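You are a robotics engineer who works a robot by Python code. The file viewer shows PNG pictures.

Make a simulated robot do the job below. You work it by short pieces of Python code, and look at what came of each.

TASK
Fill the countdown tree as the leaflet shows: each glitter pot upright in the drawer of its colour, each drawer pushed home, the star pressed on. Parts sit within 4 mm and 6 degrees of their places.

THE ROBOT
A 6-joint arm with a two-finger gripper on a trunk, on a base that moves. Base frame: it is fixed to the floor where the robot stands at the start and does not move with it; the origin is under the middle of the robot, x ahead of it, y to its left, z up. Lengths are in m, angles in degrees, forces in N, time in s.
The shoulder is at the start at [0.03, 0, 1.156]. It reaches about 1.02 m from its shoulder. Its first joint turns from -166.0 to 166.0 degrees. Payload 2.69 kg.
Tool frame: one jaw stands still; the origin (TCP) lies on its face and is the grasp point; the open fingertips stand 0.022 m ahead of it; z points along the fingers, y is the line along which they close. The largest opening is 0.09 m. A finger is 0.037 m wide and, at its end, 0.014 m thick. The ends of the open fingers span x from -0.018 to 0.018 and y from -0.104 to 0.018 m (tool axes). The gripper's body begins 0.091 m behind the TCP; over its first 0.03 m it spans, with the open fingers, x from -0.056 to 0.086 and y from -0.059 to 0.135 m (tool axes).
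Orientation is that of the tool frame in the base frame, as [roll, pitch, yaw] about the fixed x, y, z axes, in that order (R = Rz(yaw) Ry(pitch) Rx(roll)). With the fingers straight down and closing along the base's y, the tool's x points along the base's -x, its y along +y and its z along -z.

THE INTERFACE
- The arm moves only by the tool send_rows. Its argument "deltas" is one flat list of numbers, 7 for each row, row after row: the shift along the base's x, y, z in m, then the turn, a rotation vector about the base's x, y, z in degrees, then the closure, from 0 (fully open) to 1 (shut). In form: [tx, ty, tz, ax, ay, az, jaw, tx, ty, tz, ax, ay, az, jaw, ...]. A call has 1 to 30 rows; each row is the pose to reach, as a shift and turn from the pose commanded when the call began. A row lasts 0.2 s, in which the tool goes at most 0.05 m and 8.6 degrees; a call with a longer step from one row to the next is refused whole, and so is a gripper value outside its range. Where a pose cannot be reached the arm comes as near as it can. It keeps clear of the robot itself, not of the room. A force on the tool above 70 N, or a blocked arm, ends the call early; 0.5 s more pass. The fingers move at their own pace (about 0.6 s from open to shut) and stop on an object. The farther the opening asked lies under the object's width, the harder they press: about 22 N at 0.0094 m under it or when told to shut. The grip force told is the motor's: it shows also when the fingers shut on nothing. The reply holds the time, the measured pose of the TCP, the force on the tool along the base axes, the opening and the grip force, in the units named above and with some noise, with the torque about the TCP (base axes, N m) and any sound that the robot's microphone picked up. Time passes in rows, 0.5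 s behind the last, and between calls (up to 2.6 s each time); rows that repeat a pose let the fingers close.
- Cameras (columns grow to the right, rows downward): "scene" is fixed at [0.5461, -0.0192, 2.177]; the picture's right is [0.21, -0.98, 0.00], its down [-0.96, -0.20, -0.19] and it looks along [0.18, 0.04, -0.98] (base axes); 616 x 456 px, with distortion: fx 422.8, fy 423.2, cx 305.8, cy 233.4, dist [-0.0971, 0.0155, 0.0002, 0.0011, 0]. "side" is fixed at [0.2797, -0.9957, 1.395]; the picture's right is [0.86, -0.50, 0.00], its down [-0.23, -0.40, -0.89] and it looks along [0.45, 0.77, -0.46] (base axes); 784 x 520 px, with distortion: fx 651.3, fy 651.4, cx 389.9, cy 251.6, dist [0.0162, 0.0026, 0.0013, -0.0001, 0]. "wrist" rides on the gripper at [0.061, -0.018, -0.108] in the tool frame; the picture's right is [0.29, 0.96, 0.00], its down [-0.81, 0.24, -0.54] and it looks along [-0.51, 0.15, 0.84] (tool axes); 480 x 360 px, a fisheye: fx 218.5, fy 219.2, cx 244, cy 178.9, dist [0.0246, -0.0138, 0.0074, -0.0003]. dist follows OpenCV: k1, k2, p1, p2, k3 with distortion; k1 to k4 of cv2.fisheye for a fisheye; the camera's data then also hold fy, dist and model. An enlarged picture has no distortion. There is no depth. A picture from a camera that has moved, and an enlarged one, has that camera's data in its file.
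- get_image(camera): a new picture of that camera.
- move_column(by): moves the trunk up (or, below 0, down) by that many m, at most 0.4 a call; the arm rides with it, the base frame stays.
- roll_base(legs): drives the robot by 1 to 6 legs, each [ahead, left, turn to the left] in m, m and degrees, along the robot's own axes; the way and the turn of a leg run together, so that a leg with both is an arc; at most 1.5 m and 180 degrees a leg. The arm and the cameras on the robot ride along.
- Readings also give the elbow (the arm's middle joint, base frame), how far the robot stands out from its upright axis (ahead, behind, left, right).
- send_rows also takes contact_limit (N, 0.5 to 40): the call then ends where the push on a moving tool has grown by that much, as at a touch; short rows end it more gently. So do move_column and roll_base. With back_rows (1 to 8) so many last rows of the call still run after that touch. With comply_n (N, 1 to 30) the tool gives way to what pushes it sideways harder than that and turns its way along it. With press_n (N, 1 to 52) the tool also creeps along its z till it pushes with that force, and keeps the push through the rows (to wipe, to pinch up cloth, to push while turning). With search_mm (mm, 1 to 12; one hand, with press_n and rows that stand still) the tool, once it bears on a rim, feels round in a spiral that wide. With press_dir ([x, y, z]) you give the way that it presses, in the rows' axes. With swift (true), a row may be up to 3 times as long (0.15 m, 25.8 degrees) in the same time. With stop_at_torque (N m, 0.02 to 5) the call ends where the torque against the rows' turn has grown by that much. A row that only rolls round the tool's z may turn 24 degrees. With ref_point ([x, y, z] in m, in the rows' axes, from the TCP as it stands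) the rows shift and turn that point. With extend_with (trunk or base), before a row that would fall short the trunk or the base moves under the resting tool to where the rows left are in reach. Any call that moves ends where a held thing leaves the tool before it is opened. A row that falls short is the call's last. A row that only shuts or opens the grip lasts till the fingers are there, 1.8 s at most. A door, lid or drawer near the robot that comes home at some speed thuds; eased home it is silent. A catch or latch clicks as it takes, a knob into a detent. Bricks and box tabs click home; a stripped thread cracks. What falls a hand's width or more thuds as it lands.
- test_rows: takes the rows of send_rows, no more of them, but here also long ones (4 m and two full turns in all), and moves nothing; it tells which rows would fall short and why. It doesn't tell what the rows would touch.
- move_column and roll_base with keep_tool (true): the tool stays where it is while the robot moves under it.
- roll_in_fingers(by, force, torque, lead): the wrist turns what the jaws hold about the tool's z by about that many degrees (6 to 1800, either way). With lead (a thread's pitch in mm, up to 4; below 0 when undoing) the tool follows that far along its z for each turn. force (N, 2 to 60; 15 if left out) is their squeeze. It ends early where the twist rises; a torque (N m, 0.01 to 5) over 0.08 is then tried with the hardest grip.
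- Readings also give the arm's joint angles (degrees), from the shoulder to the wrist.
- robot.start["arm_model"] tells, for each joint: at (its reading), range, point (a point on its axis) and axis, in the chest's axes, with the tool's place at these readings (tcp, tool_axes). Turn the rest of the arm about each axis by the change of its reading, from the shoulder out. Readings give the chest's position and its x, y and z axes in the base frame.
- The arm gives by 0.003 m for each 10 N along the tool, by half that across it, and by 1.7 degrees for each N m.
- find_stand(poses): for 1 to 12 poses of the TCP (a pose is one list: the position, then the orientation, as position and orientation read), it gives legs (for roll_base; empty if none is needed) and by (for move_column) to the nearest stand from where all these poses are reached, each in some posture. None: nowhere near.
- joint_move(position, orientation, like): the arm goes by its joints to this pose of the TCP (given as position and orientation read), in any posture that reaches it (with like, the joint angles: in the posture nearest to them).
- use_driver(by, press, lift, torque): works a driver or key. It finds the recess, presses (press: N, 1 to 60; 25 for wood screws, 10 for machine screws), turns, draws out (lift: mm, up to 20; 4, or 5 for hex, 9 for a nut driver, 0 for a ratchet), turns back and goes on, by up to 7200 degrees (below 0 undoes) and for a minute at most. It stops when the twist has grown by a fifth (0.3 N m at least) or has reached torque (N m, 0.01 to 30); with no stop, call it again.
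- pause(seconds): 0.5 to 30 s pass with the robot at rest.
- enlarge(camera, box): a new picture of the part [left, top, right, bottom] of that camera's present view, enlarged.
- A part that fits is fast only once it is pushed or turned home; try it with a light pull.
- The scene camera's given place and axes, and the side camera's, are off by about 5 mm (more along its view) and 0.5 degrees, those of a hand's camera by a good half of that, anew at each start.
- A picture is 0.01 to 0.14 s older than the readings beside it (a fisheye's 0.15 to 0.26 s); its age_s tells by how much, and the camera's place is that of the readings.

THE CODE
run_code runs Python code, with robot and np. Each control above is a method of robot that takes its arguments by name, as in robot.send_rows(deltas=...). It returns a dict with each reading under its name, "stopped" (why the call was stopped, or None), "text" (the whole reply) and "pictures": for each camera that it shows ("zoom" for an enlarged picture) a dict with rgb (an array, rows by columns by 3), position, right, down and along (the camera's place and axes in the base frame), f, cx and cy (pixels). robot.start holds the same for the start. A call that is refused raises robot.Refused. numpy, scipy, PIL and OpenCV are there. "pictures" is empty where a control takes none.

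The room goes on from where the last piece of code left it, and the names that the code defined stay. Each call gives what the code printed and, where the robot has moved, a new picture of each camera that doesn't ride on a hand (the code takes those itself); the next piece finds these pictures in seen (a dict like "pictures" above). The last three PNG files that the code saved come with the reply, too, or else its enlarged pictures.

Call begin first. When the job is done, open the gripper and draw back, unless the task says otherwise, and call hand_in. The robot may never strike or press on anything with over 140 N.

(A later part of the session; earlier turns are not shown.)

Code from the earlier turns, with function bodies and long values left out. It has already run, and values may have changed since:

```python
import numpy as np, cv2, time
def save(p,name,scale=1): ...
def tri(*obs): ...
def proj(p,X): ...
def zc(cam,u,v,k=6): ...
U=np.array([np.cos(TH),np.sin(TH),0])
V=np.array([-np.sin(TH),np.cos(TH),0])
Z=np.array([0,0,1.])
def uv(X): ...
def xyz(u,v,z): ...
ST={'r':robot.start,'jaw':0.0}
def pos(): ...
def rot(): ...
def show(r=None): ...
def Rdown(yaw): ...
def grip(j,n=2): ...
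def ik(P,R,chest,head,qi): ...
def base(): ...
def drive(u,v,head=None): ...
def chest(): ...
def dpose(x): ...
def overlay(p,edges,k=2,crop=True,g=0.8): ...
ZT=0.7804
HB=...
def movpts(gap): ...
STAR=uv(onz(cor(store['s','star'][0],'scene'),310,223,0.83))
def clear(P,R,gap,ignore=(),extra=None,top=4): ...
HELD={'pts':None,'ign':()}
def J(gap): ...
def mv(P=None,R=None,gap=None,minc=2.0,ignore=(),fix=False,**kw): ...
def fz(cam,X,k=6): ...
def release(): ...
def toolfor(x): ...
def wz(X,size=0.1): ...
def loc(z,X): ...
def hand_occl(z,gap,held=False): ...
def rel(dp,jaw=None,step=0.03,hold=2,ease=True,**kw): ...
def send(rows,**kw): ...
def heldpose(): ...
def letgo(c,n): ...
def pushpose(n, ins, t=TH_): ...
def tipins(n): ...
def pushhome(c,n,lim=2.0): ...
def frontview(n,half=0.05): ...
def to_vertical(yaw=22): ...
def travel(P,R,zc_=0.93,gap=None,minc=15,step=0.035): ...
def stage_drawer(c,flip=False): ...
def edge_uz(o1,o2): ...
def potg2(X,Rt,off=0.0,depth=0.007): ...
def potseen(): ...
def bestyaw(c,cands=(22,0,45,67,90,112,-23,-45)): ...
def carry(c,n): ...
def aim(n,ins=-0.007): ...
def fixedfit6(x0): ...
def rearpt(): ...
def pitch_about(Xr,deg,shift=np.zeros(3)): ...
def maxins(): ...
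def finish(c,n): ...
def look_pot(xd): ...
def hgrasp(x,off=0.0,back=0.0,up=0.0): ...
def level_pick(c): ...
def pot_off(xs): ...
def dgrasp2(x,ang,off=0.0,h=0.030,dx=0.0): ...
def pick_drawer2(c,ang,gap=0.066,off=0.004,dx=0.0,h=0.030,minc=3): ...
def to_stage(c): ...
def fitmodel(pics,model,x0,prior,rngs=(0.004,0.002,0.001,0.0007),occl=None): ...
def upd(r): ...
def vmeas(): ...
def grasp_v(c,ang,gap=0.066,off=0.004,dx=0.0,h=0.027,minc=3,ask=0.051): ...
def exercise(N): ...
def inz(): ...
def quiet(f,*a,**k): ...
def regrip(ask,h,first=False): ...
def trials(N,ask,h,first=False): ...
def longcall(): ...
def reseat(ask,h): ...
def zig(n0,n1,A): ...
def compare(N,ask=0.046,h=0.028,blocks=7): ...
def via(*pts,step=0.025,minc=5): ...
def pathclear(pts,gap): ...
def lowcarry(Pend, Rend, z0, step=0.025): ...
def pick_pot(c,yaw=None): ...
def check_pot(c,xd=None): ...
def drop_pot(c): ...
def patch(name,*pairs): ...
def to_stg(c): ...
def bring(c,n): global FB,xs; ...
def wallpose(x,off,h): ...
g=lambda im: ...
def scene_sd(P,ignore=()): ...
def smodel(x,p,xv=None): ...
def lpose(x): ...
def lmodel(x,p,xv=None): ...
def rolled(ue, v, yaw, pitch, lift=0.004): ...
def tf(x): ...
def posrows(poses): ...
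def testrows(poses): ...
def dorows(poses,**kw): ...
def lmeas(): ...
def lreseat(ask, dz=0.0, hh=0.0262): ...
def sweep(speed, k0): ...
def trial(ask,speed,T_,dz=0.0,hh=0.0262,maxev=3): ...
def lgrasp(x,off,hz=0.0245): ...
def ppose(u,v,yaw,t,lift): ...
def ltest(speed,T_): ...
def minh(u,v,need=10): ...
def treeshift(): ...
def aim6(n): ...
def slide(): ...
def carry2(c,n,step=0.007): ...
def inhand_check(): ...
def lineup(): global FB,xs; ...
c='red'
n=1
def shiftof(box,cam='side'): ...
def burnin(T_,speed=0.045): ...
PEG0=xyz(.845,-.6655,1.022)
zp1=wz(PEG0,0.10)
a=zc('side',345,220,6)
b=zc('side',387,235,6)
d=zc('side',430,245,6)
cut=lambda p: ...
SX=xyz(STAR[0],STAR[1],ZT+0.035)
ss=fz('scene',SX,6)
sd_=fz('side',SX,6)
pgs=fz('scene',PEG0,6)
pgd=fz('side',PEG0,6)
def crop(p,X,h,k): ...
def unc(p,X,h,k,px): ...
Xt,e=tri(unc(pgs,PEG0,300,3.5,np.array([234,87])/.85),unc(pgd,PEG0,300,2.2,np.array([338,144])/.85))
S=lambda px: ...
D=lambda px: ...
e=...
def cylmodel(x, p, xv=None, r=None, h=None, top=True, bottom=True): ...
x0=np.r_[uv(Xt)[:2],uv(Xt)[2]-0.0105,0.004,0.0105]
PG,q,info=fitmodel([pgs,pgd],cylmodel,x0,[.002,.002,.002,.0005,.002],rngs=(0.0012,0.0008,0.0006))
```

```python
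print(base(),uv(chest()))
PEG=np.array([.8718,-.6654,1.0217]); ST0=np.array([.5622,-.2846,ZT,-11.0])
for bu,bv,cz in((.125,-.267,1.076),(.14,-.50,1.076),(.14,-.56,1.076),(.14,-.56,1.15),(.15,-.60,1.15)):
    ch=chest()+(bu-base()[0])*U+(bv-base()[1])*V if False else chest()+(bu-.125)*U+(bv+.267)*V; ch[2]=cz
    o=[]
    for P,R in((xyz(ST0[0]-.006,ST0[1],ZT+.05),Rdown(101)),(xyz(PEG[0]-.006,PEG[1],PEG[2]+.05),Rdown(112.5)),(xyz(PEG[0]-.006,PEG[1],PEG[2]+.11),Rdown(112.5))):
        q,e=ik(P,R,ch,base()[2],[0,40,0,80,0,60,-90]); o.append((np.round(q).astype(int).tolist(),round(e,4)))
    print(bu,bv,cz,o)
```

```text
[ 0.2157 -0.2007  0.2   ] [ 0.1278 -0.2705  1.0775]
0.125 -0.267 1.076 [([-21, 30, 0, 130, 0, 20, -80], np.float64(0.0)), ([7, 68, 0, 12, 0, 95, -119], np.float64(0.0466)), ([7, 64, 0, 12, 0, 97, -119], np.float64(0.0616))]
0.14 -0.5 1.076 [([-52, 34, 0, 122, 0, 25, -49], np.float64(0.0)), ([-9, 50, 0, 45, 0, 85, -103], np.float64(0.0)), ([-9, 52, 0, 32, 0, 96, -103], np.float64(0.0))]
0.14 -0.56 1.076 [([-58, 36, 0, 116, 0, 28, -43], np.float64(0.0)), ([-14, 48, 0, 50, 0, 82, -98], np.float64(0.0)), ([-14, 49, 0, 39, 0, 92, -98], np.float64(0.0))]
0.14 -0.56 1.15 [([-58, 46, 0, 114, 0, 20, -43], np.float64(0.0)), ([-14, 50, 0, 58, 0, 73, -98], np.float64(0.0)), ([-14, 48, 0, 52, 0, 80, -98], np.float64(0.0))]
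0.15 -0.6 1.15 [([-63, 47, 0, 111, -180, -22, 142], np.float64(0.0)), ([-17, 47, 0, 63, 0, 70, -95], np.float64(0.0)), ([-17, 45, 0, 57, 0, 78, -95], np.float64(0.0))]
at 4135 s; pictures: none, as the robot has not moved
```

```python
SD=np.array([0.0340,0.0140,0.0418,0.0112,0.0118,0.0120])  # outer R, inner r, centre height, thickness, collar radius, collar height
def starpoly(d):
    return np.array([[(d[0] if i%2==0 else d[1])*np.sin(i*np.pi/5),d[2]+(d[0] if i%2==0 else d[1])*np.cos(i*np.pi/5)] for i in range(10)])
def stmodel(x,p,xv=None):
    xv=x if xv is None else xv; d=x[6:12] if len(x)>6 else SD; dv=xv[6:12] if len(xv)>6 else SD
    X,R=dpose(x[:6]); Xv,Rv=dpose(xv[:6]); c_=Rv.inv().apply(p['position']-Xv); W=starpoly(d); Wv=starpoly(dv); E=[]
    sn=np.sign(c_[0]); pt=lambda s,w: X+R.apply([s*d[3]/2,w[0],w[1]])
    def hidden(Q):
        # is the local point Q hidden by the star's plate?
        for s in(sn,0,-sn):
            t=(s*dv[3]/2*0.98-Q[0])/(c_[0]-Q[0])
            if t>1e-5:
                h=Q+t*(c_-Q)
                if cv2.pointPolygonTest((Wv*1000).astype(np.float32),(float(h[1]*1000),float(h[2]*1000)),True)>0.3: return True
        return False
    fac=[]
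    for i in range(10):
        a,b=Wv[i],Wv[(i+1)%10]; nn=np.array([-(b-a)[1],(b-a)[0]]); fac.append(nn@(c_[1:]-a)>0)
    for i in range(10):
        j=(i+1)%10
        if i not in(4,5) or True: E.append((pt(sn,W[i]),pt(sn,W[j]),'n%d'%i))
        if fac[i] and not hidden(np.r_[-sn*dv[3]/2,(Wv[i]+Wv[j])/2]): E.append((pt(-sn,W[i]),pt(-sn,W[j]),'f%d'%i))
        if i%2==0 and (fac[i] or fac[i-1]) and not hidden(np.r_[0,Wv[i]]): E.append((pt(sn,W[i]),pt(-sn,W[i]),'e%d'%i))
    ph=np.arctan2(c_[1],c_[0]); lc=lambda z_,t,r: np.array([r*np.cos(t),r*np.sin(t),z_]); cp=lambda z_,t: X+R.apply(lc(z_,t,d[4]))
    for s in(-1,1):
        t=ph+s*np.pi/2
        if not hidden(lc(dv[5]/2,t,dv[4])): E.append((cp(0.001,t),cp(d[5]-0.001,t),'cs%d'%s))
    ts=np.linspace(-1.4,1.4,8)
    for i in range(7):
        if not hidden(lc(0,ph+(ts[i]+ts[i+1])/2,dv[4])) and abs(c_[2])/np.linalg.norm(c_)<0.97: E.append((cp(0.0003,ph+ts[i]),cp(0.0003,ph+ts[i+1]),'cb%d'%i))
    ts=np.linspace(0,2*np.pi,17)
    for i in range(16):
        if not hidden(lc(dv[5],ph+(ts[i]+ts[i+1])/2,dv[4])) and abs(ts[i]+0.2-np.pi)>0.5: E.append((cp(d[5]-0.0003,ph+ts[i]),cp(d[5]-0.0003,ph+ts[i+1]),'ct%d'%i))
    return E
x0=np.r_[ST0,0,0,SD]
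xs_,q,info=fitmodel([ss,sd_],stmodel,x0,[.002,.002,1e-5,3,1e-3,1e-3]+[.002]*6,rngs=(0.002,0.0012,0.0008,0.0006)); print(xs_,q)
save(np.hstack([overlay(p,stmodel(xs_,p),k=3,crop=700) for p in(ss,sd_)]),'a.png')
```

```text
[  0.5622  -0.2845   0.7797 -10.5707   0.       0.       0.0331   0.0158   0.0424   0.0111   0.0115   0.0149] 0.7358184764991896
at 4135 s; pictures: a.png
```

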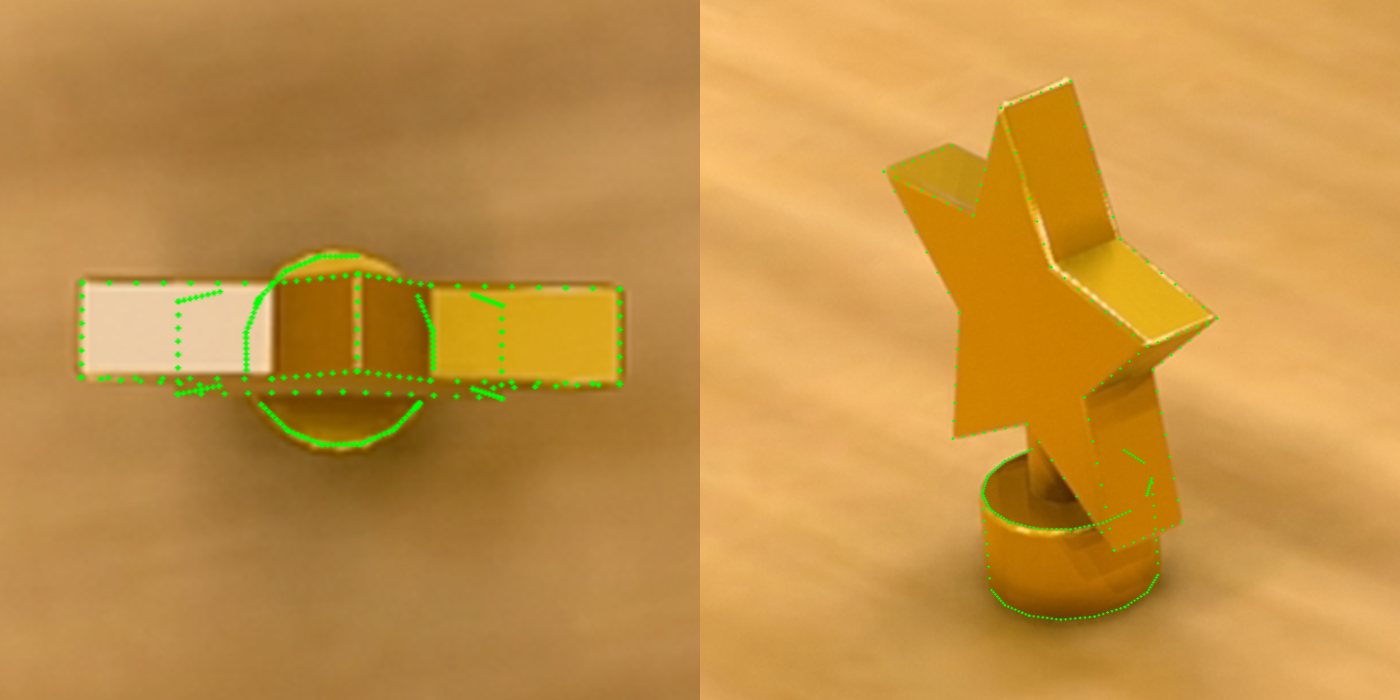

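```python
SD=np.array([.0333,.0152,.0418,.0112,.0119,.0140]); SP=np.array([.5622,-.2845,ZT,-10.6,0,0])
patch('stmodel',("for s in(sn,0,-sn):","for s in np.linspace(-1,1,13):"))
def sgrasp(x,off,h=0.052):
    X,R=dpose(x[:4]); return X+R.apply([-SD[3]/2-off,0,h]),Rdown(22+x[3]+90)
Pg,Rg=sgrasp(SP,0.005); print(clear(Pg,Rg,0.024,('star',)))
print(mv(xyz(0.58,-0.45,0.94),Rdown(60),gap=0.024,minc=15)); print(mv(Pg+[0,0,0.09],Rg,minc=15)); print(mv(Pg+[0,0,0.055],Rg,step=0.012,minc=3,fix=True)); show()
SX=xyz(*SP[:3])+[0,0,0.04]; z=wz(SX,0.11); sd2=fz('side',SX+[0,0,0.02],5)
x,q,info=fitmodel([z],stmodel,SP,[.003,.003,.001,1.5,.2,.2],rngs=(0.002,0.0012,0.0008),occl=hand_occl(z,0.024)); print(x-SP,q,np.round(loc(z,dpose(x)[0])*1000,1))
save(overlay(z,stmodel(x,z),crop=False),'a.png',0.8); save(sd2,'b.png')
```

```text
[(30.0, 'table', 'fixed'), (159.8, 'leafCD', 'moving'), (218.8, 'balm', 'cam'), (274.8, 'leafM', 'moving')]
(126.7, 'star', 'fixed')
(49.4, 'star', 'fixed')
(14.4, 'star', 'fixed')
uvz [ 0.5505 -0.2826  0.8881] ori [179.9, 0.1, -78.4] F [0.1, 0.3, 0.2] gap 0.0236 grip 0.1 q [-21.0, 21.4, 0.0, 130.7, 0.1, 27.7, -80.3] stop None []
[ 0.0012 -0.0011 -0.0019  0.5224 -0.2128 -0.9556] 0.7512437810945274 [  0.8 -11.5 108.1]
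at 4144 s; pictures: scene, side, a.png, b.png
```

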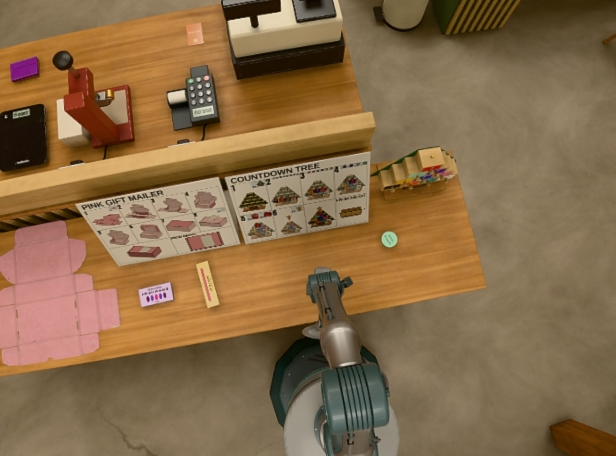

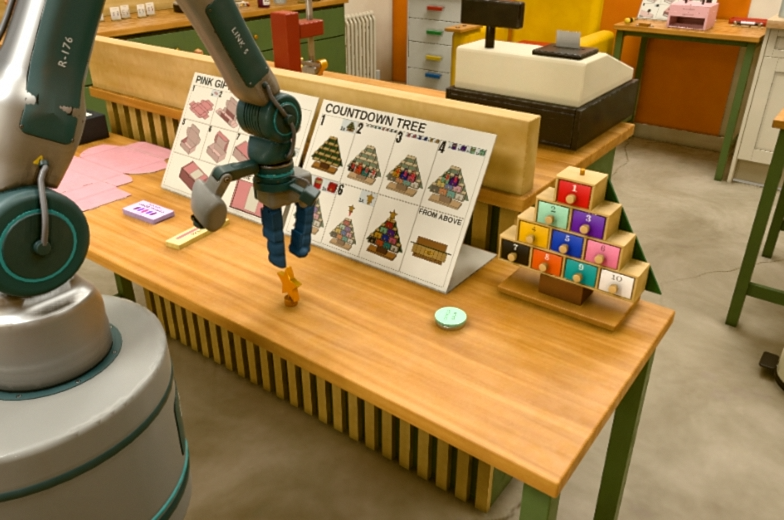

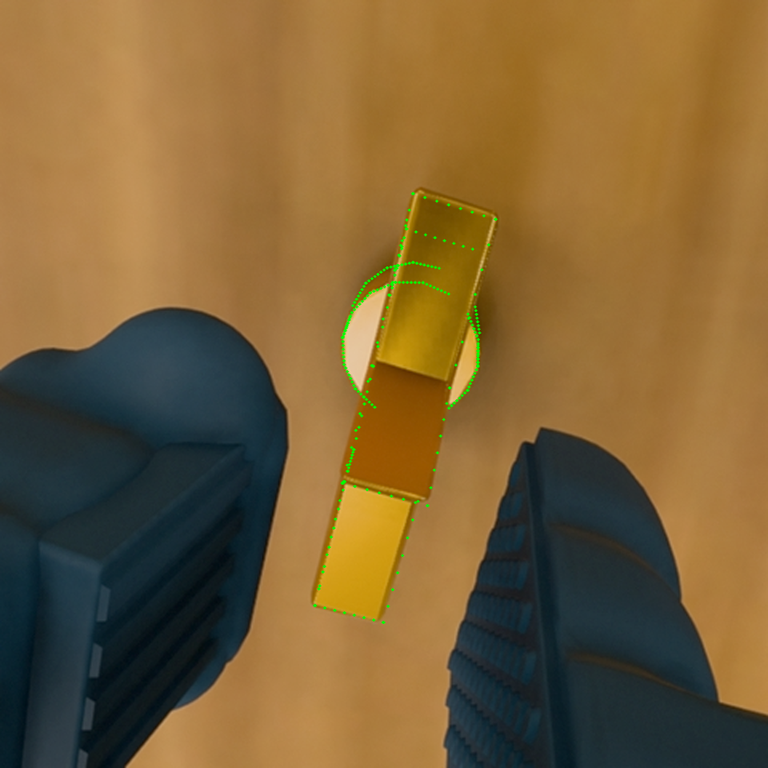

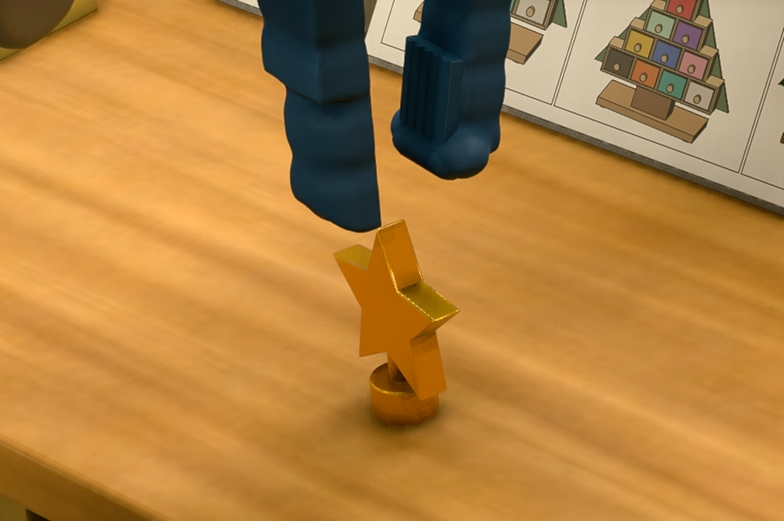

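```python
print(mv(Pg,Rg,step=0.006,contact_limit=2.5,ignore=('star',)))
def starw(x0,gap,pri=(.003,.003,.001,1.5,.2,.2)):
    z=wz(dpose(x0)[0]+[0,0,0.045],0.11)
    x,q,info=fitmodel([z],stmodel,x0,pri,rngs=(0.002,0.0012,0.0008),occl=hand_occl(z,gap)); X,R=dpose(x)
    Pc=loc(z,X+R.apply([0,0,0.055])); Rh=z['tool'][1].inv()*R
    print('wrist',round(q,2),'point 55 mm up',np.round(Pc*1000,2),np.round((Rdown(90)*Rh).as_euler('xyz',degrees=True),2)); return z,x,Pc,Rh
z,x,Pc,Rh=starw(SP,0.024); im0=overlay(z,stmodel(x,z),crop=False)
assert -0.014<Pc[1]<-0.007
rel(Rg.apply([0,Pc[1]+SD[3]/2+0.0008,0]),step=0.0015); z,x,Pc,Rh=starw(SP,0.024)
grip(J(0.016),2); grip(J(0.001),3); show()
z,x,Pc,Rh=starw(SP,0.011)
sd2=fz('side',SX,6); xs_,q,info=fitmodel([sd2],stmodel,SP,[.001,.001,.0003,1.5,1,1],rngs=(0.0015,0.001,0.0007)); print(xs_-SP,q)
save(np.hstack([im0,overlay(z,stmodel(x,z),crop=False)]),'a.png',0.6); save(overlay(sd2,stmodel(xs_,sd2),k=3,crop=700),'b.png')
```

```text
(30.0, 'table', 'fixed')
wrist 0.64 point 55 mm up [-0.38 -9.62 -3.67] [0.   1.1  0.02]
wrist 0.66 point 55 mm up [-0.8  -6.53 -2.28] [-0.49  0.5   0.15]
uvz [ 0.5555 -0.2843  0.8303] ori [-180.0, -0.3, -78.6] F [0.1, -0.3, 0.8] gap 0.0116 grip 22.4 q [-21.0, 29.7, 0.0, 130.5, -0.8, 19.6, -79.2] stop None []
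wrist 0.86 point 55 mm up [-1.02 -5.11 -2.82] [ 0.84 -0.73 -0.16]
[-0.0008 -0.0001 -0.0001 -1.0415  0.3837  0.2706] 0.7592592592592593
at 4151 s; pictures: scene, side, a.png, b.png
```

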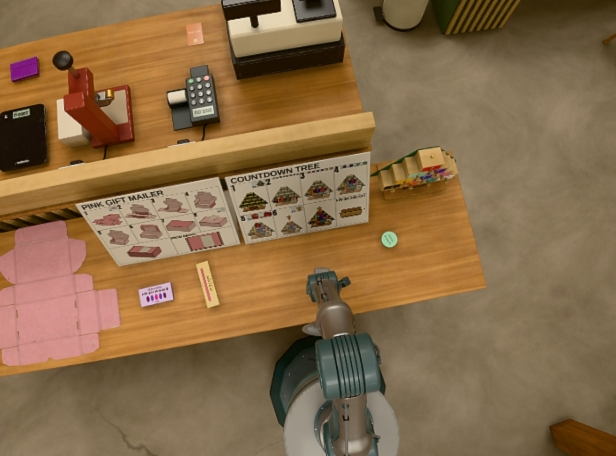

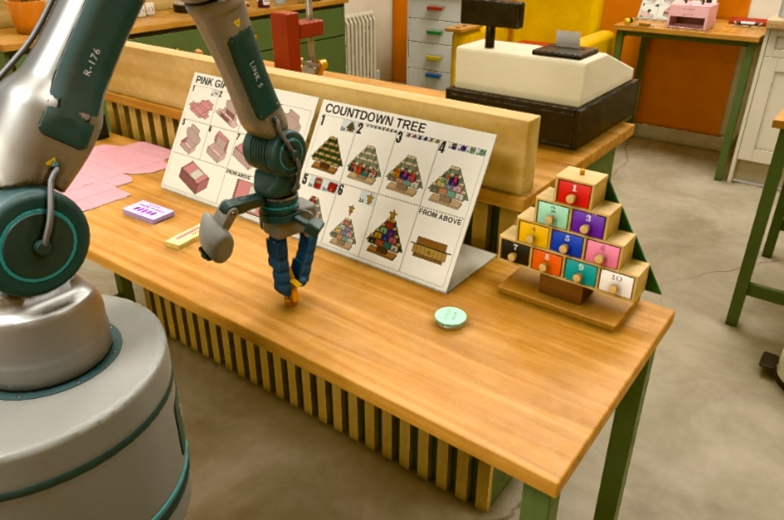

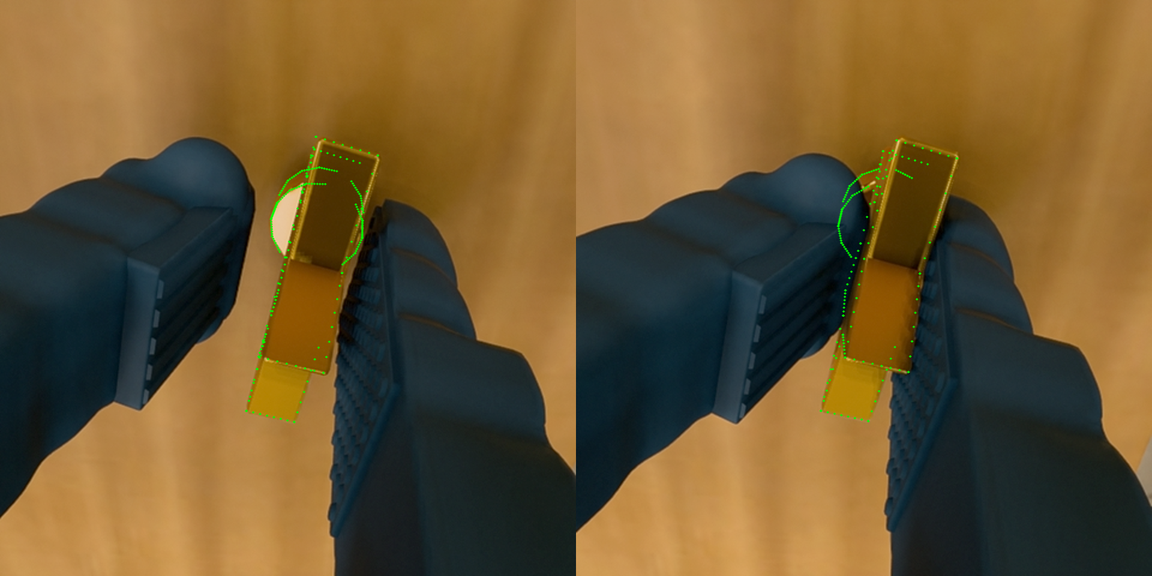

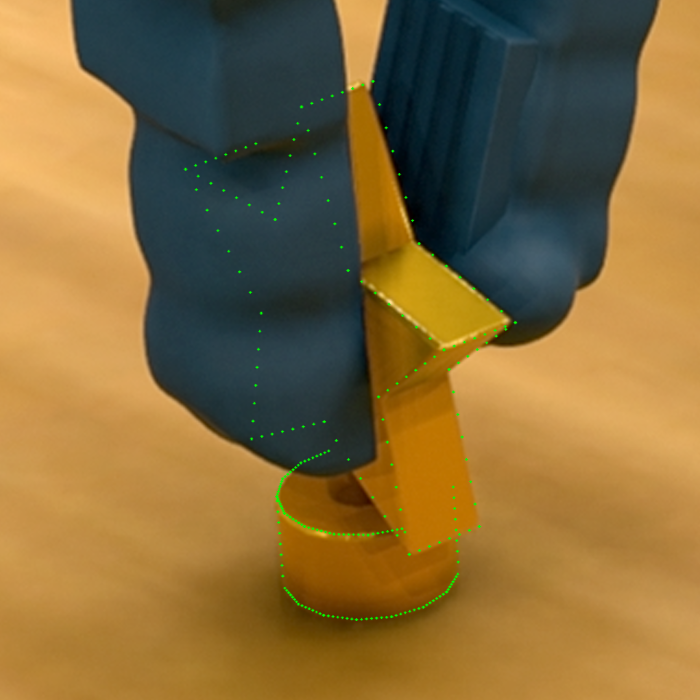

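```python
W_=starpoly(SD); th=np.linspace(0,2*np.pi,16,endpoint=False)
SPTS=np.array([[s*SD[3]/2,w[0],w[1]] for s in(-1,1) for w in W_]+[[SD[4]*np.cos(t),SD[4]*np.sin(t),z_] for t in th for z_ in(0,SD[5])])
Rh=Rdown(90).inv(); Ph=np.array([-0.0006,-0.0053,0.0515]); HELD.update(pts=Rh.apply(SPTS)+Ph,ign=('star',),P=Ph,R=Rh)
rel([0,0,0.005],step=0.002)
def starcheck(ref=None):
    z,x,Pc,Rh=quiet(starw,heldpose(),0.011,(.002,.002,.002,1,1,1)); out=(Pc,Rh)
    if ref is not None:
        d=(Pc-ref[0])*1000; a=np.degrees((Rh*ref[1].inv()).magnitude()); print(np.round(d,1),round(a,1),ST['r']['finger_gap'],end=' | ')
        if np.abs(d).max()>2 or a>3: save(overlay(z,stmodel(x,z),crop=False),'a.png',0.6); raise Exception('star moved')
    return out
SREF=starcheck(); print(np.round(SREF[0]*1000,1)); im_a=robot.get_image(camera='wrist')['pictures']['wrist']['rgb']
mv(*toolfor(np.array([.60,-.30,ZT+0.005,0.5])),step=0.006,astep=2,minc=1)
k0=0; P,R=pos(),rot()
for it in range(12):
    rows=[]
    for k in range(1,31):
        ph=(k0+k)*0.36; rows.append((P+V*0.025*np.sin(ph)+U*0.01*np.sin(ph*1.5)+Z*0.002*(1-np.cos(ph*3.3)),R))
    r=send(posrows(rows)); k0+=30
    if r['stopped']: raise Exception(r['stopped'])
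    starcheck(SREF)
im_b=robot.get_image(camera='wrist')['pictures']['wrist']['rgb']; save(np.hstack([im_a[90:280,150:340],im_b[90:280,150:340]]),'a.png',3); show()
```

```text
[-0.7 -5.1 -3.8]
[ 0.2  0.1 -0.5] 0.8 0.0116 | [ 0.1  0.  -0.3] 0.5 0.0112 | [ 0.6  0.4 -1.7] 2.9 0.0112 | [ 0.1  0.5 -0.2] 2.5 0.0112 | [-0.3  0.6  3.4] 2.7 0.0112 | Traceback (most recent call last):
  File "code168", line 20, in <module>
    starcheck(SREF)
    ~~~~~~~~~^^^^^^
  File "code168", line 9, in starcheck
    if np.abs(d).max()>2 or a>3: save(overlay(z,stmodel(x,z),crop=False),'a.png',0.6); raise Exception('star moved')
                                                                                       ^^^^^^^^^^^^^^^^^^^^^^^^^^^^^
Exception: star moved
at 4187 s; pictures: scene, side, a.png
```

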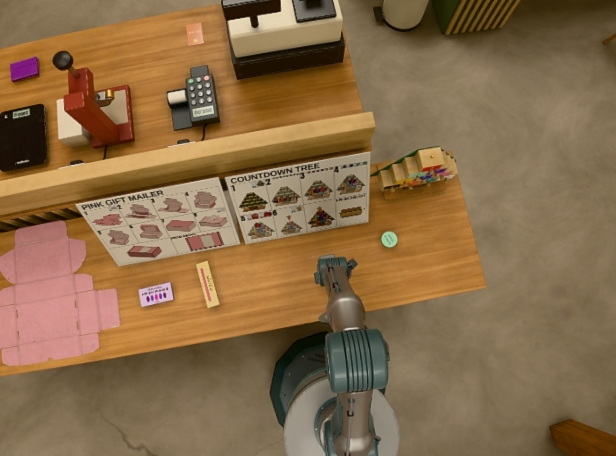

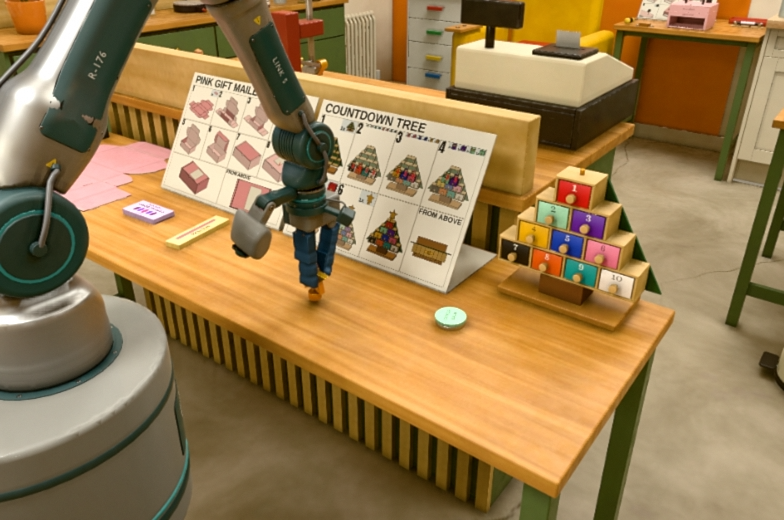

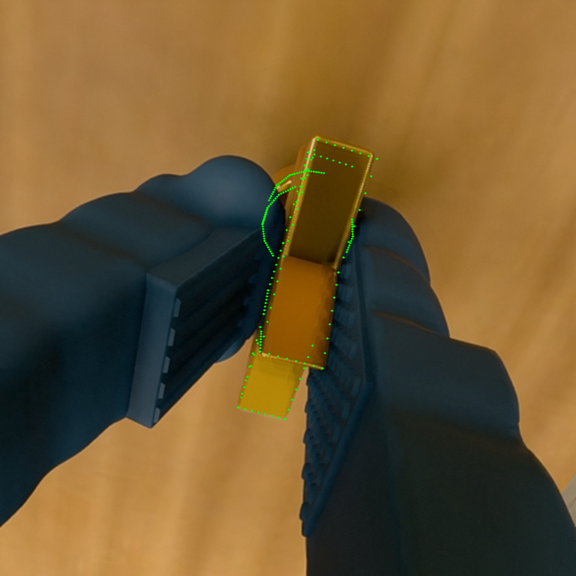

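```python
def wraw(): return robot.get_image(camera='wrist')['pictures']['wrist']['rgb']
im_b=wraw(); save(np.hstack([im_a[110:270,190:330],im_b[110:270,190:330]]),'a.png',4.5)
```

```text
at 4187 s; pictures: a.png
```

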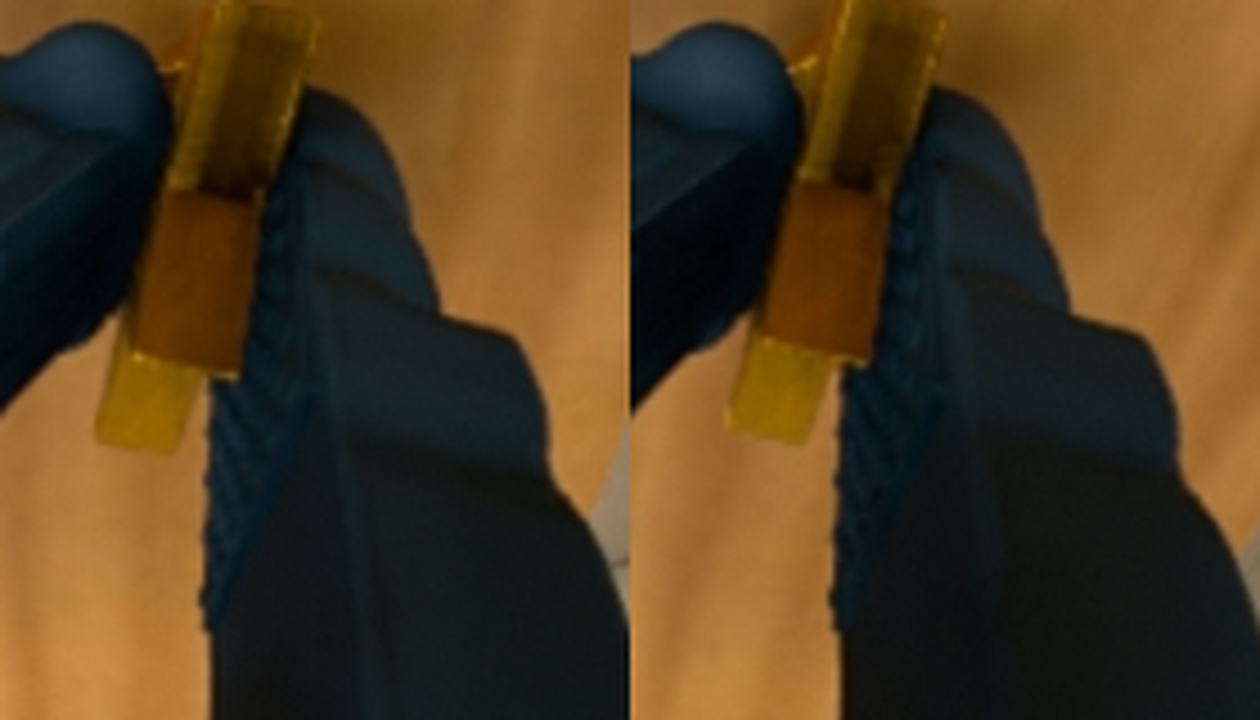

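```python
def occl_hand_fixed(gap=0.0112):
    P_,R_=pos(),rot(); parts=[HB['fixed'][HB['fixed'][:,2]>-0.09],movpts(gap)]+[HB[k] for k in('body','block','cam','handle','wrist')]; cache={}
    def f(p,X):
        if id(p) not in cache:
            H=[]
            for q_ in parts:
                W=R_.apply(q_)+P_; H.append((cv2.convexHull(proj(p,W).astype(np.float32)),np.linalg.norm(W.mean(0)-p['position'])))
            cache[id(p)]=H
        c_=tuple(map(float,proj(p,X)[0])); d=np.linalg.norm(X-p['position'])
        return any(cv2.pointPolygonTest(h,c_,True)>0 and dd<d+0.004 for h,dd in cache[id(p)])
    return f
def starfix(x0,cams=('side',),pri=(.002,.002,.002,0.5,0.7,1.5)):
    pics=[fz(cm,dpose(x0)[0]+[0,0,0.03],6) for cm in cams]
    x,q,info=fitmodel(pics,stmodel,x0,pri,rngs=(0.0025,0.0015,0.001,0.0007),occl=occl_hand_fixed())
    im=np.hstack([overlay(p,stmodel(x,p),k=3,crop=650) for p in pics]); return x,q,info,im
mv(*toolfor(np.array([.60,-.30,ZT+0.008,0.5])),step=0.004,minc=1,fix=True)
xh=heldpose(); x,q,info,im=starfix(xh-[0,0,0.002,0,0,0],pri=(.0007,.0007,.003,0.5,0.7,2)); print(xh,x-xh,q); save(im,'b.png')
def wshift(ref):
    im=wraw(); g=lambda a: cv2.cvtColor(a[150:212,212:248],cv2.COLOR_RGB2LAB)[:,:,2].astype(np.float32)
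    m=np.zeros((62,36),np.uint8); cv2.fillConvexPoly(m,np.array([[17,3],[32,6],[27,42],[10,38]]),255)
    a,b=g(ref),g(im); best=min(((np.abs(np.roll(b,(-dy,-dx),(0,1))-a)[m>0].mean(),dy,dx) for dy in range(-5,6) for dx in range(-2,3))); return best
ref=wraw(); k0=0; P,R=pos(),rot()
for it in range(12):
    rows=[]
    for k in range(1,31):
        ph=(k0+k)*0.36; rows.append((P+V*0.025*np.sin(ph)+U*0.01*np.sin(ph*1.5)+Z*0.002*(1-np.cos(ph*3.3)),R))
    r=send(posrows(rows)); k0+=30
    if r['stopped']: raise Exception(r['stopped'])
    print(np.round(wshift(ref),1),r['finger_gap'],end=' | ')
im_b=wraw(); save(np.hstack([ref[100:230,190:290],im_b[100:230,190:290]]),'a.png',5)
```

```text
[ 0.5978 -0.2999  0.7882  0.7003  0.1     0.2   ] [ 0.0001 -0.0012 -0.0006 -0.0207  0.7471 -0.2484] 0.7058823529411765
[0.4 0.  0. ] 0.0112 | [1. 0. 1.] 0.0112 | [ 2.3 -1.   2. ] 0.0112 | [0.5 0.  0. ] 0.0112 | [0.6 0.  0. ] 0.0112 | [0.4 0.  0. ] 0.0112 | [0.8 0.  1. ] 0.0112 | [0.5 0.  0. ] 0.0115 | [ 3.3 -3.  -2. ] 0.0112 | [ 3.1 -3.  -2. ] 0.0112 | [ 2.5 -5.  -1. ] 0.0112 | [ 2.7 -5.  -1. ] 0.0112 |
at 4269 s; pictures: scene, side, b.png, a.png
```

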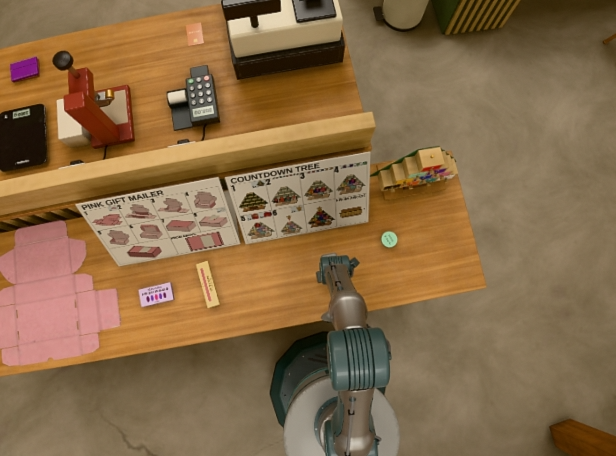

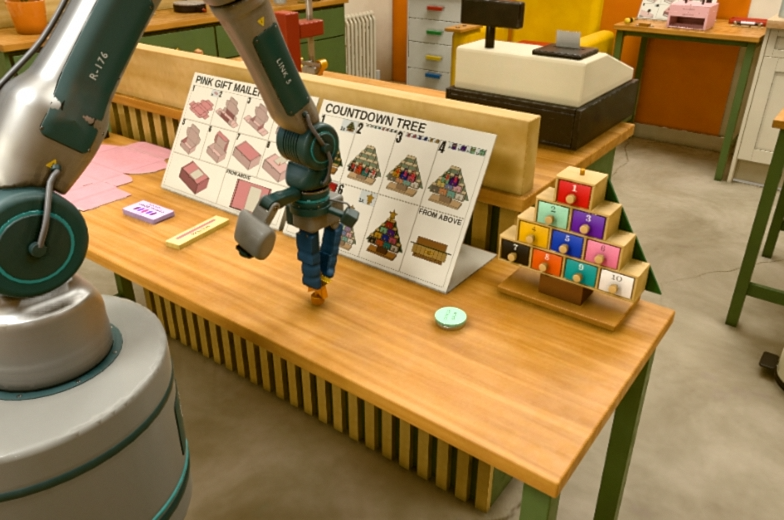

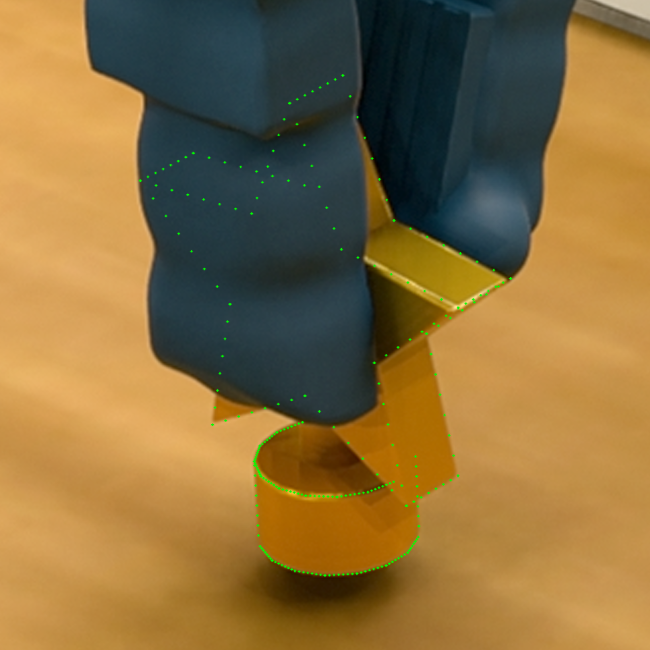

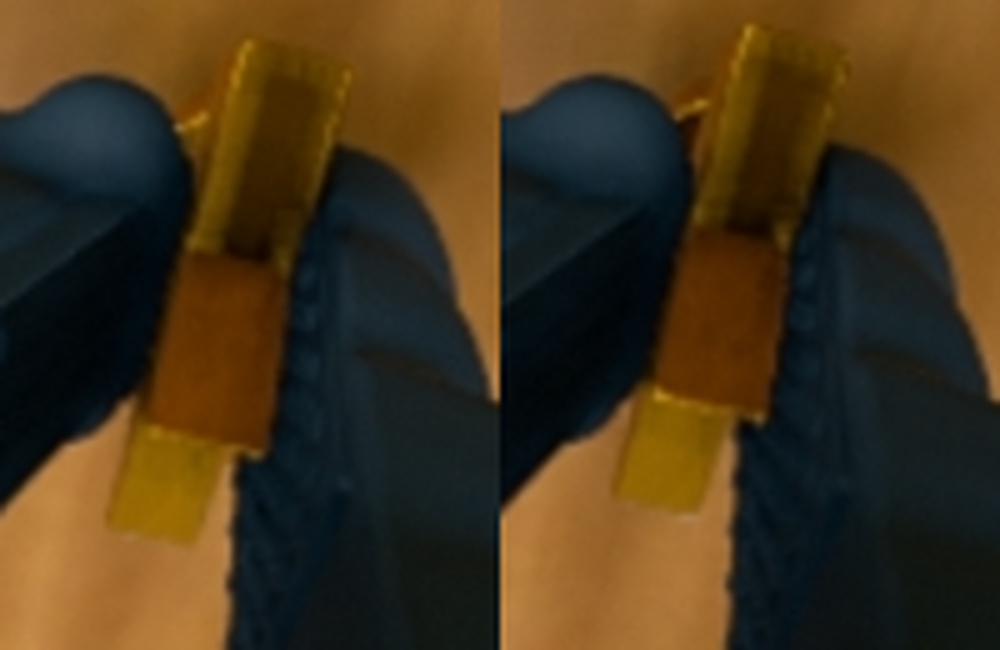

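```python
mv(*toolfor(np.array([.60,-.31,ZT+0.014,0.5])),step=0.004,minc=1,fix=True)
xh=heldpose(); x,q,info,im=starfix(xh-[0,0,0.006,0,0,0],pri=(.0007,.0007,.004,0.5,0.7,2)); print(xh,x-xh,q); save(im,'b.png')
dz=xh[2]-x[2]; assert 0.002<dz<0.011 and q>0.55
HELD['P']=HELD['P']+[0,0,dz]; HELD['pts']=HELD['pts']+[0,0,dz]
via([.59,-.58,ZT+0.007,0.5],[.66,-.665,ZT+0.007,0.5],step=0.015,minc=2)
r=rel([0,0,-0.012],step=0.0008,ease=False,contact_limit=2.0); print(heldpose(),r['stopped']); assert r['stopped']
xh=heldpose(); xh[2]=ZT; x,q,info,im=starfix(xh,pri=(.001,.001,.0005,0.5,0.7,2)); print(x,q); save(im,'a.png')
```

```text
[ 0.5998 -0.3084  0.7942  0.6995  0.3    -0.1   ] [-0.0015 -0.0037 -0.0048  0.2989  0.2344 -0.1142] 0.6895424836601307
[0.59, -0.58, 0.7874, 0.5] (7.0, 'table', 'held') 0.0112
[0.66, -0.665, 0.7874, 0.5] (7.0, 'table', 'held') 0.0112
[ 0.6597 -0.6641  0.7821  0.3997 -0.2     0.1   ] stopped in row 7: the force on the tool changed by as much as was asked; the commanded pose now lies on the row's line, as far along as the tool got
[ 0.6606 -0.6639  0.7804 -0.9977  0.2737  0.6107] 0.841642228739003
at 4284 s; pictures: scene, side, b.png, a.png
```

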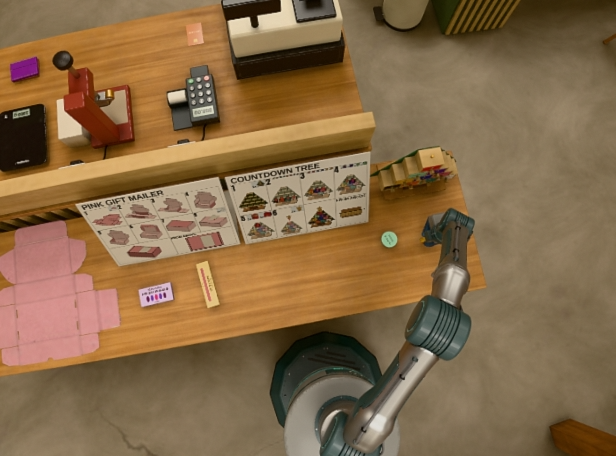

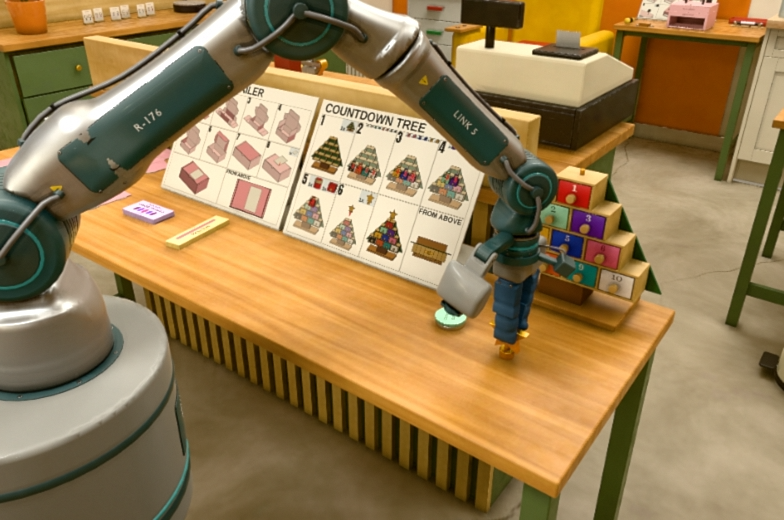

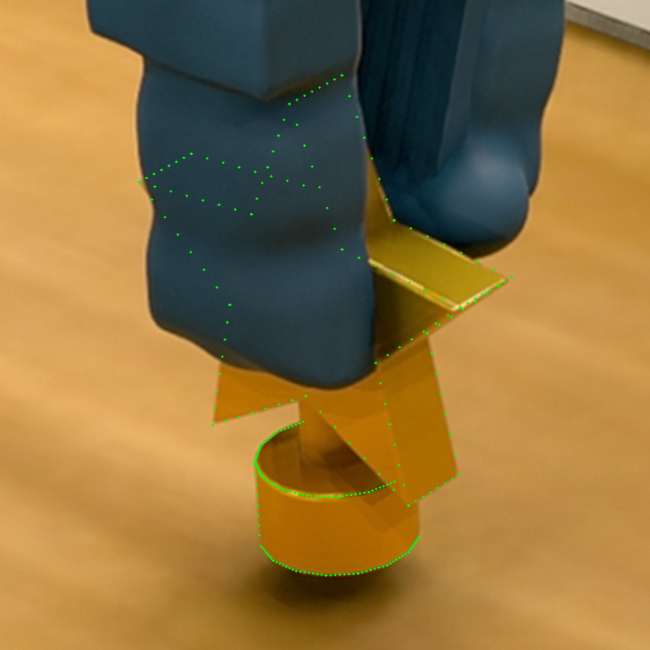

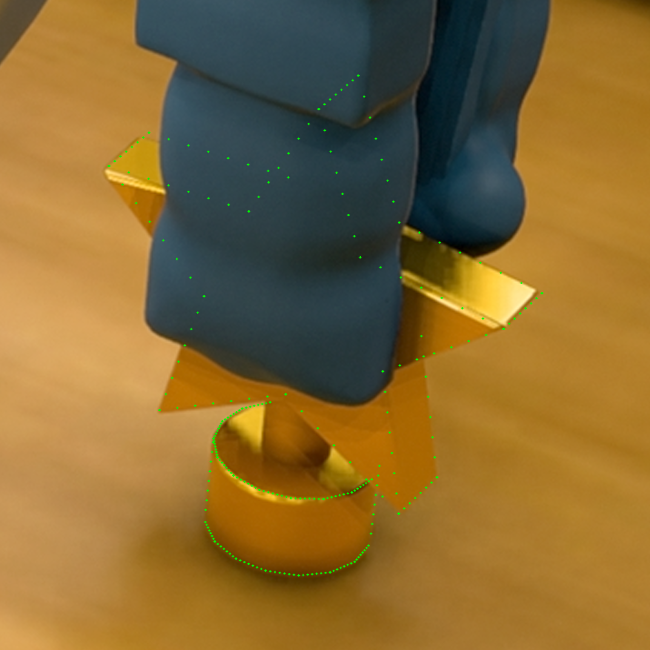

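```python
SP=np.r_[x[:2],ZT,x[3],0,0]; STAR=np.array(SP[:2])
grip(J(0.016),2); grip(J(0.022),2); release(); rel(rot().apply([0,0.004,0]),step=0.002); rel([0,0,0.06],step=0.008)
print(mv(xyz(0.60,-0.45,0.96),Rdown(112),minc=15)); print(uv(ST['r']['elbow']) if 'elbow' in ST['r'] else '', [l for l in ST['r']['text'].split('\n') if 'stands out' in l])
drive(0.135,-0.58,0.2); show()
pics=[fz(cm,dpose(SP)[0]+[0,0,0.035],6) for cm in('scene','side')]
x,q,info=fitmodel(pics[1:],stmodel,SP,[.002,.002,1e-4,2,.01,.01],rngs=(0.002,0.0012,0.0008)); print(x,q); save(np.hstack([overlay(p,stmodel(x,p),k=3,crop=500) for p in pics]),'a.png')
```

```text
(29.5, 'star', 'fixed')
[ 0.3275 -0.3431  1.4364] ['stands out: [0.574, 0.27, 0.27, 0.27]']
base [ 0.1366 -0.5792  0.    ] 0.1 None
uvz [ 0.6122 -0.7601  0.959 ] ori [-179.9, 0.1, -68.2] F [0.5, 0.1, -0.1] gap 0.0225 grip 0.0 q [-0.9, 21.6, 0.0, 114.0, 0.1, 44.2, -110.8] stop None []
[ 0.6629 -0.663   0.7788  0.5127 -0.0013 -0.0013] 0.7157057654075547
at 4295 s; pictures: scene, side, a.png
```

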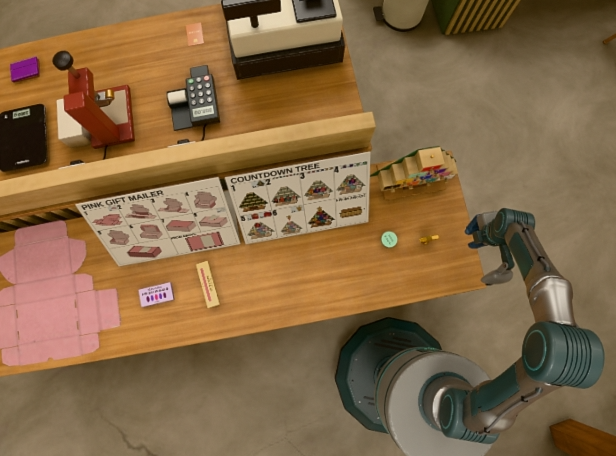

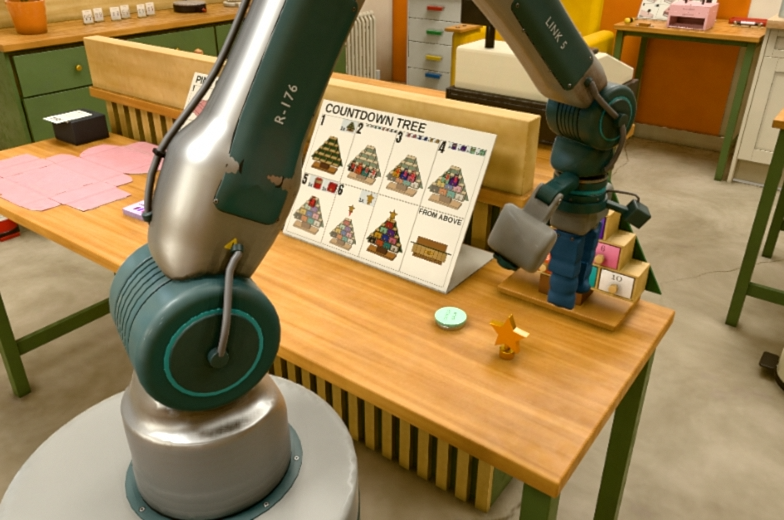

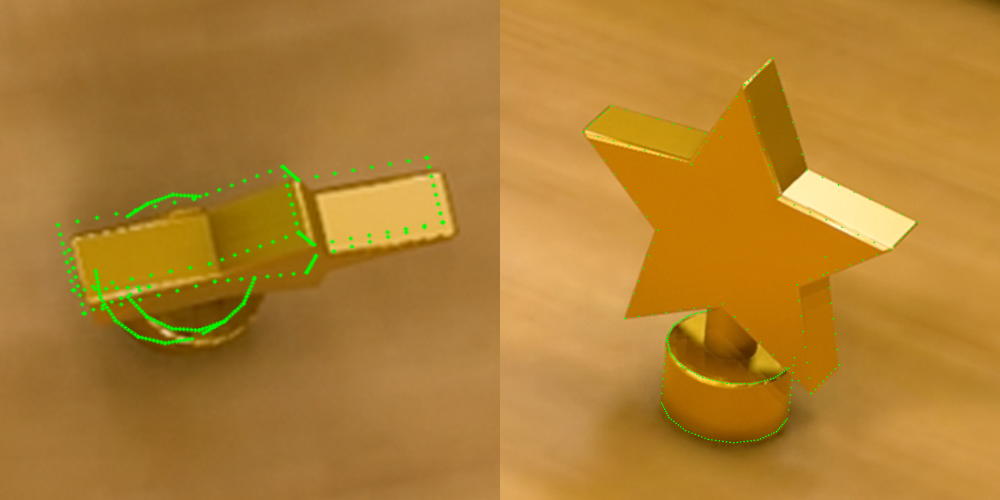

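```python
x,q,info=fitmodel(pics,stmodel,SP,[.002,.002,.001,2,.01,.01],rngs=(0.002,0.0012,0.0008)); print(x,q); SP=np.r_[x[:2],ZT,x[3],0,0]
Pg,Rg=sgrasp(SP,0.005,0.0405)
print(mv(Pg+[0,0,0.12],Rg,gap=0.024,minc=15)); print(mv(Pg+[0,0,0.066],Rg,step=0.012,minc=3,fix=True))
z,x,Pc,Rh=starw(SP,0.024); assert -0.014<Pc[1]<-0.008
print(mv(Pg+[0,0,0.004],Rg,step=0.006,contact_limit=2.5,ignore=('star',)))
z,x,Pc,Rh=starw(SP,0.024); assert -0.014<Pc[1]<-0.007
rel(Rg.apply([np.clip(Pc[0],-.002,.002),Pc[1]+SD[3]/2+0.0010,0])+[0,0,Pg[2]-pos()[2]],step=0.0015,contact_limit=2.5); z,x,Pc,Rh=starw(SP,0.024); show()
save(overlay(z,stmodel(x,z),crop=False),'a.png',0.6); save(crop(fz('side',dpose(SP)[0]+[0,0,0.035],6),dpose(SP)[0]+[0,0,0.035],330,1.8),'b.png')
```

```text
[ 0.6604 -0.6641  0.7805  0.8143 -0.0016 -0.0019] 0.594059405940594
(67.9, 'star', 'fixed')
(13.9, 'star', 'fixed')
wrist 0.77 point 55 mm up [ 0.31 -9.31 53.03] [ 0.34  0.08 -0.24]
(22.5, 'table', 'fixed')
wrist 0.7 point 55 mm up [  0.93 -10.43 -10.67] [-0.11  1.01 -0.28]
wrist 0.64 point 55 mm up [ -0.37  -6.6  -14.11] [-0.19  0.74 -0.12]
uvz [ 0.6518 -0.6657  0.8208] ori [-179.8, 0.2, -67.0] F [-0.4, -0.8, 0.3] gap 0.0238 grip 0.0 q [-12.9, 37.8, 0.0, 114.2, 0.3, 27.5, -100.0] stop None []
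at 4307 s; pictures: scene, side, a.png, b.png
```

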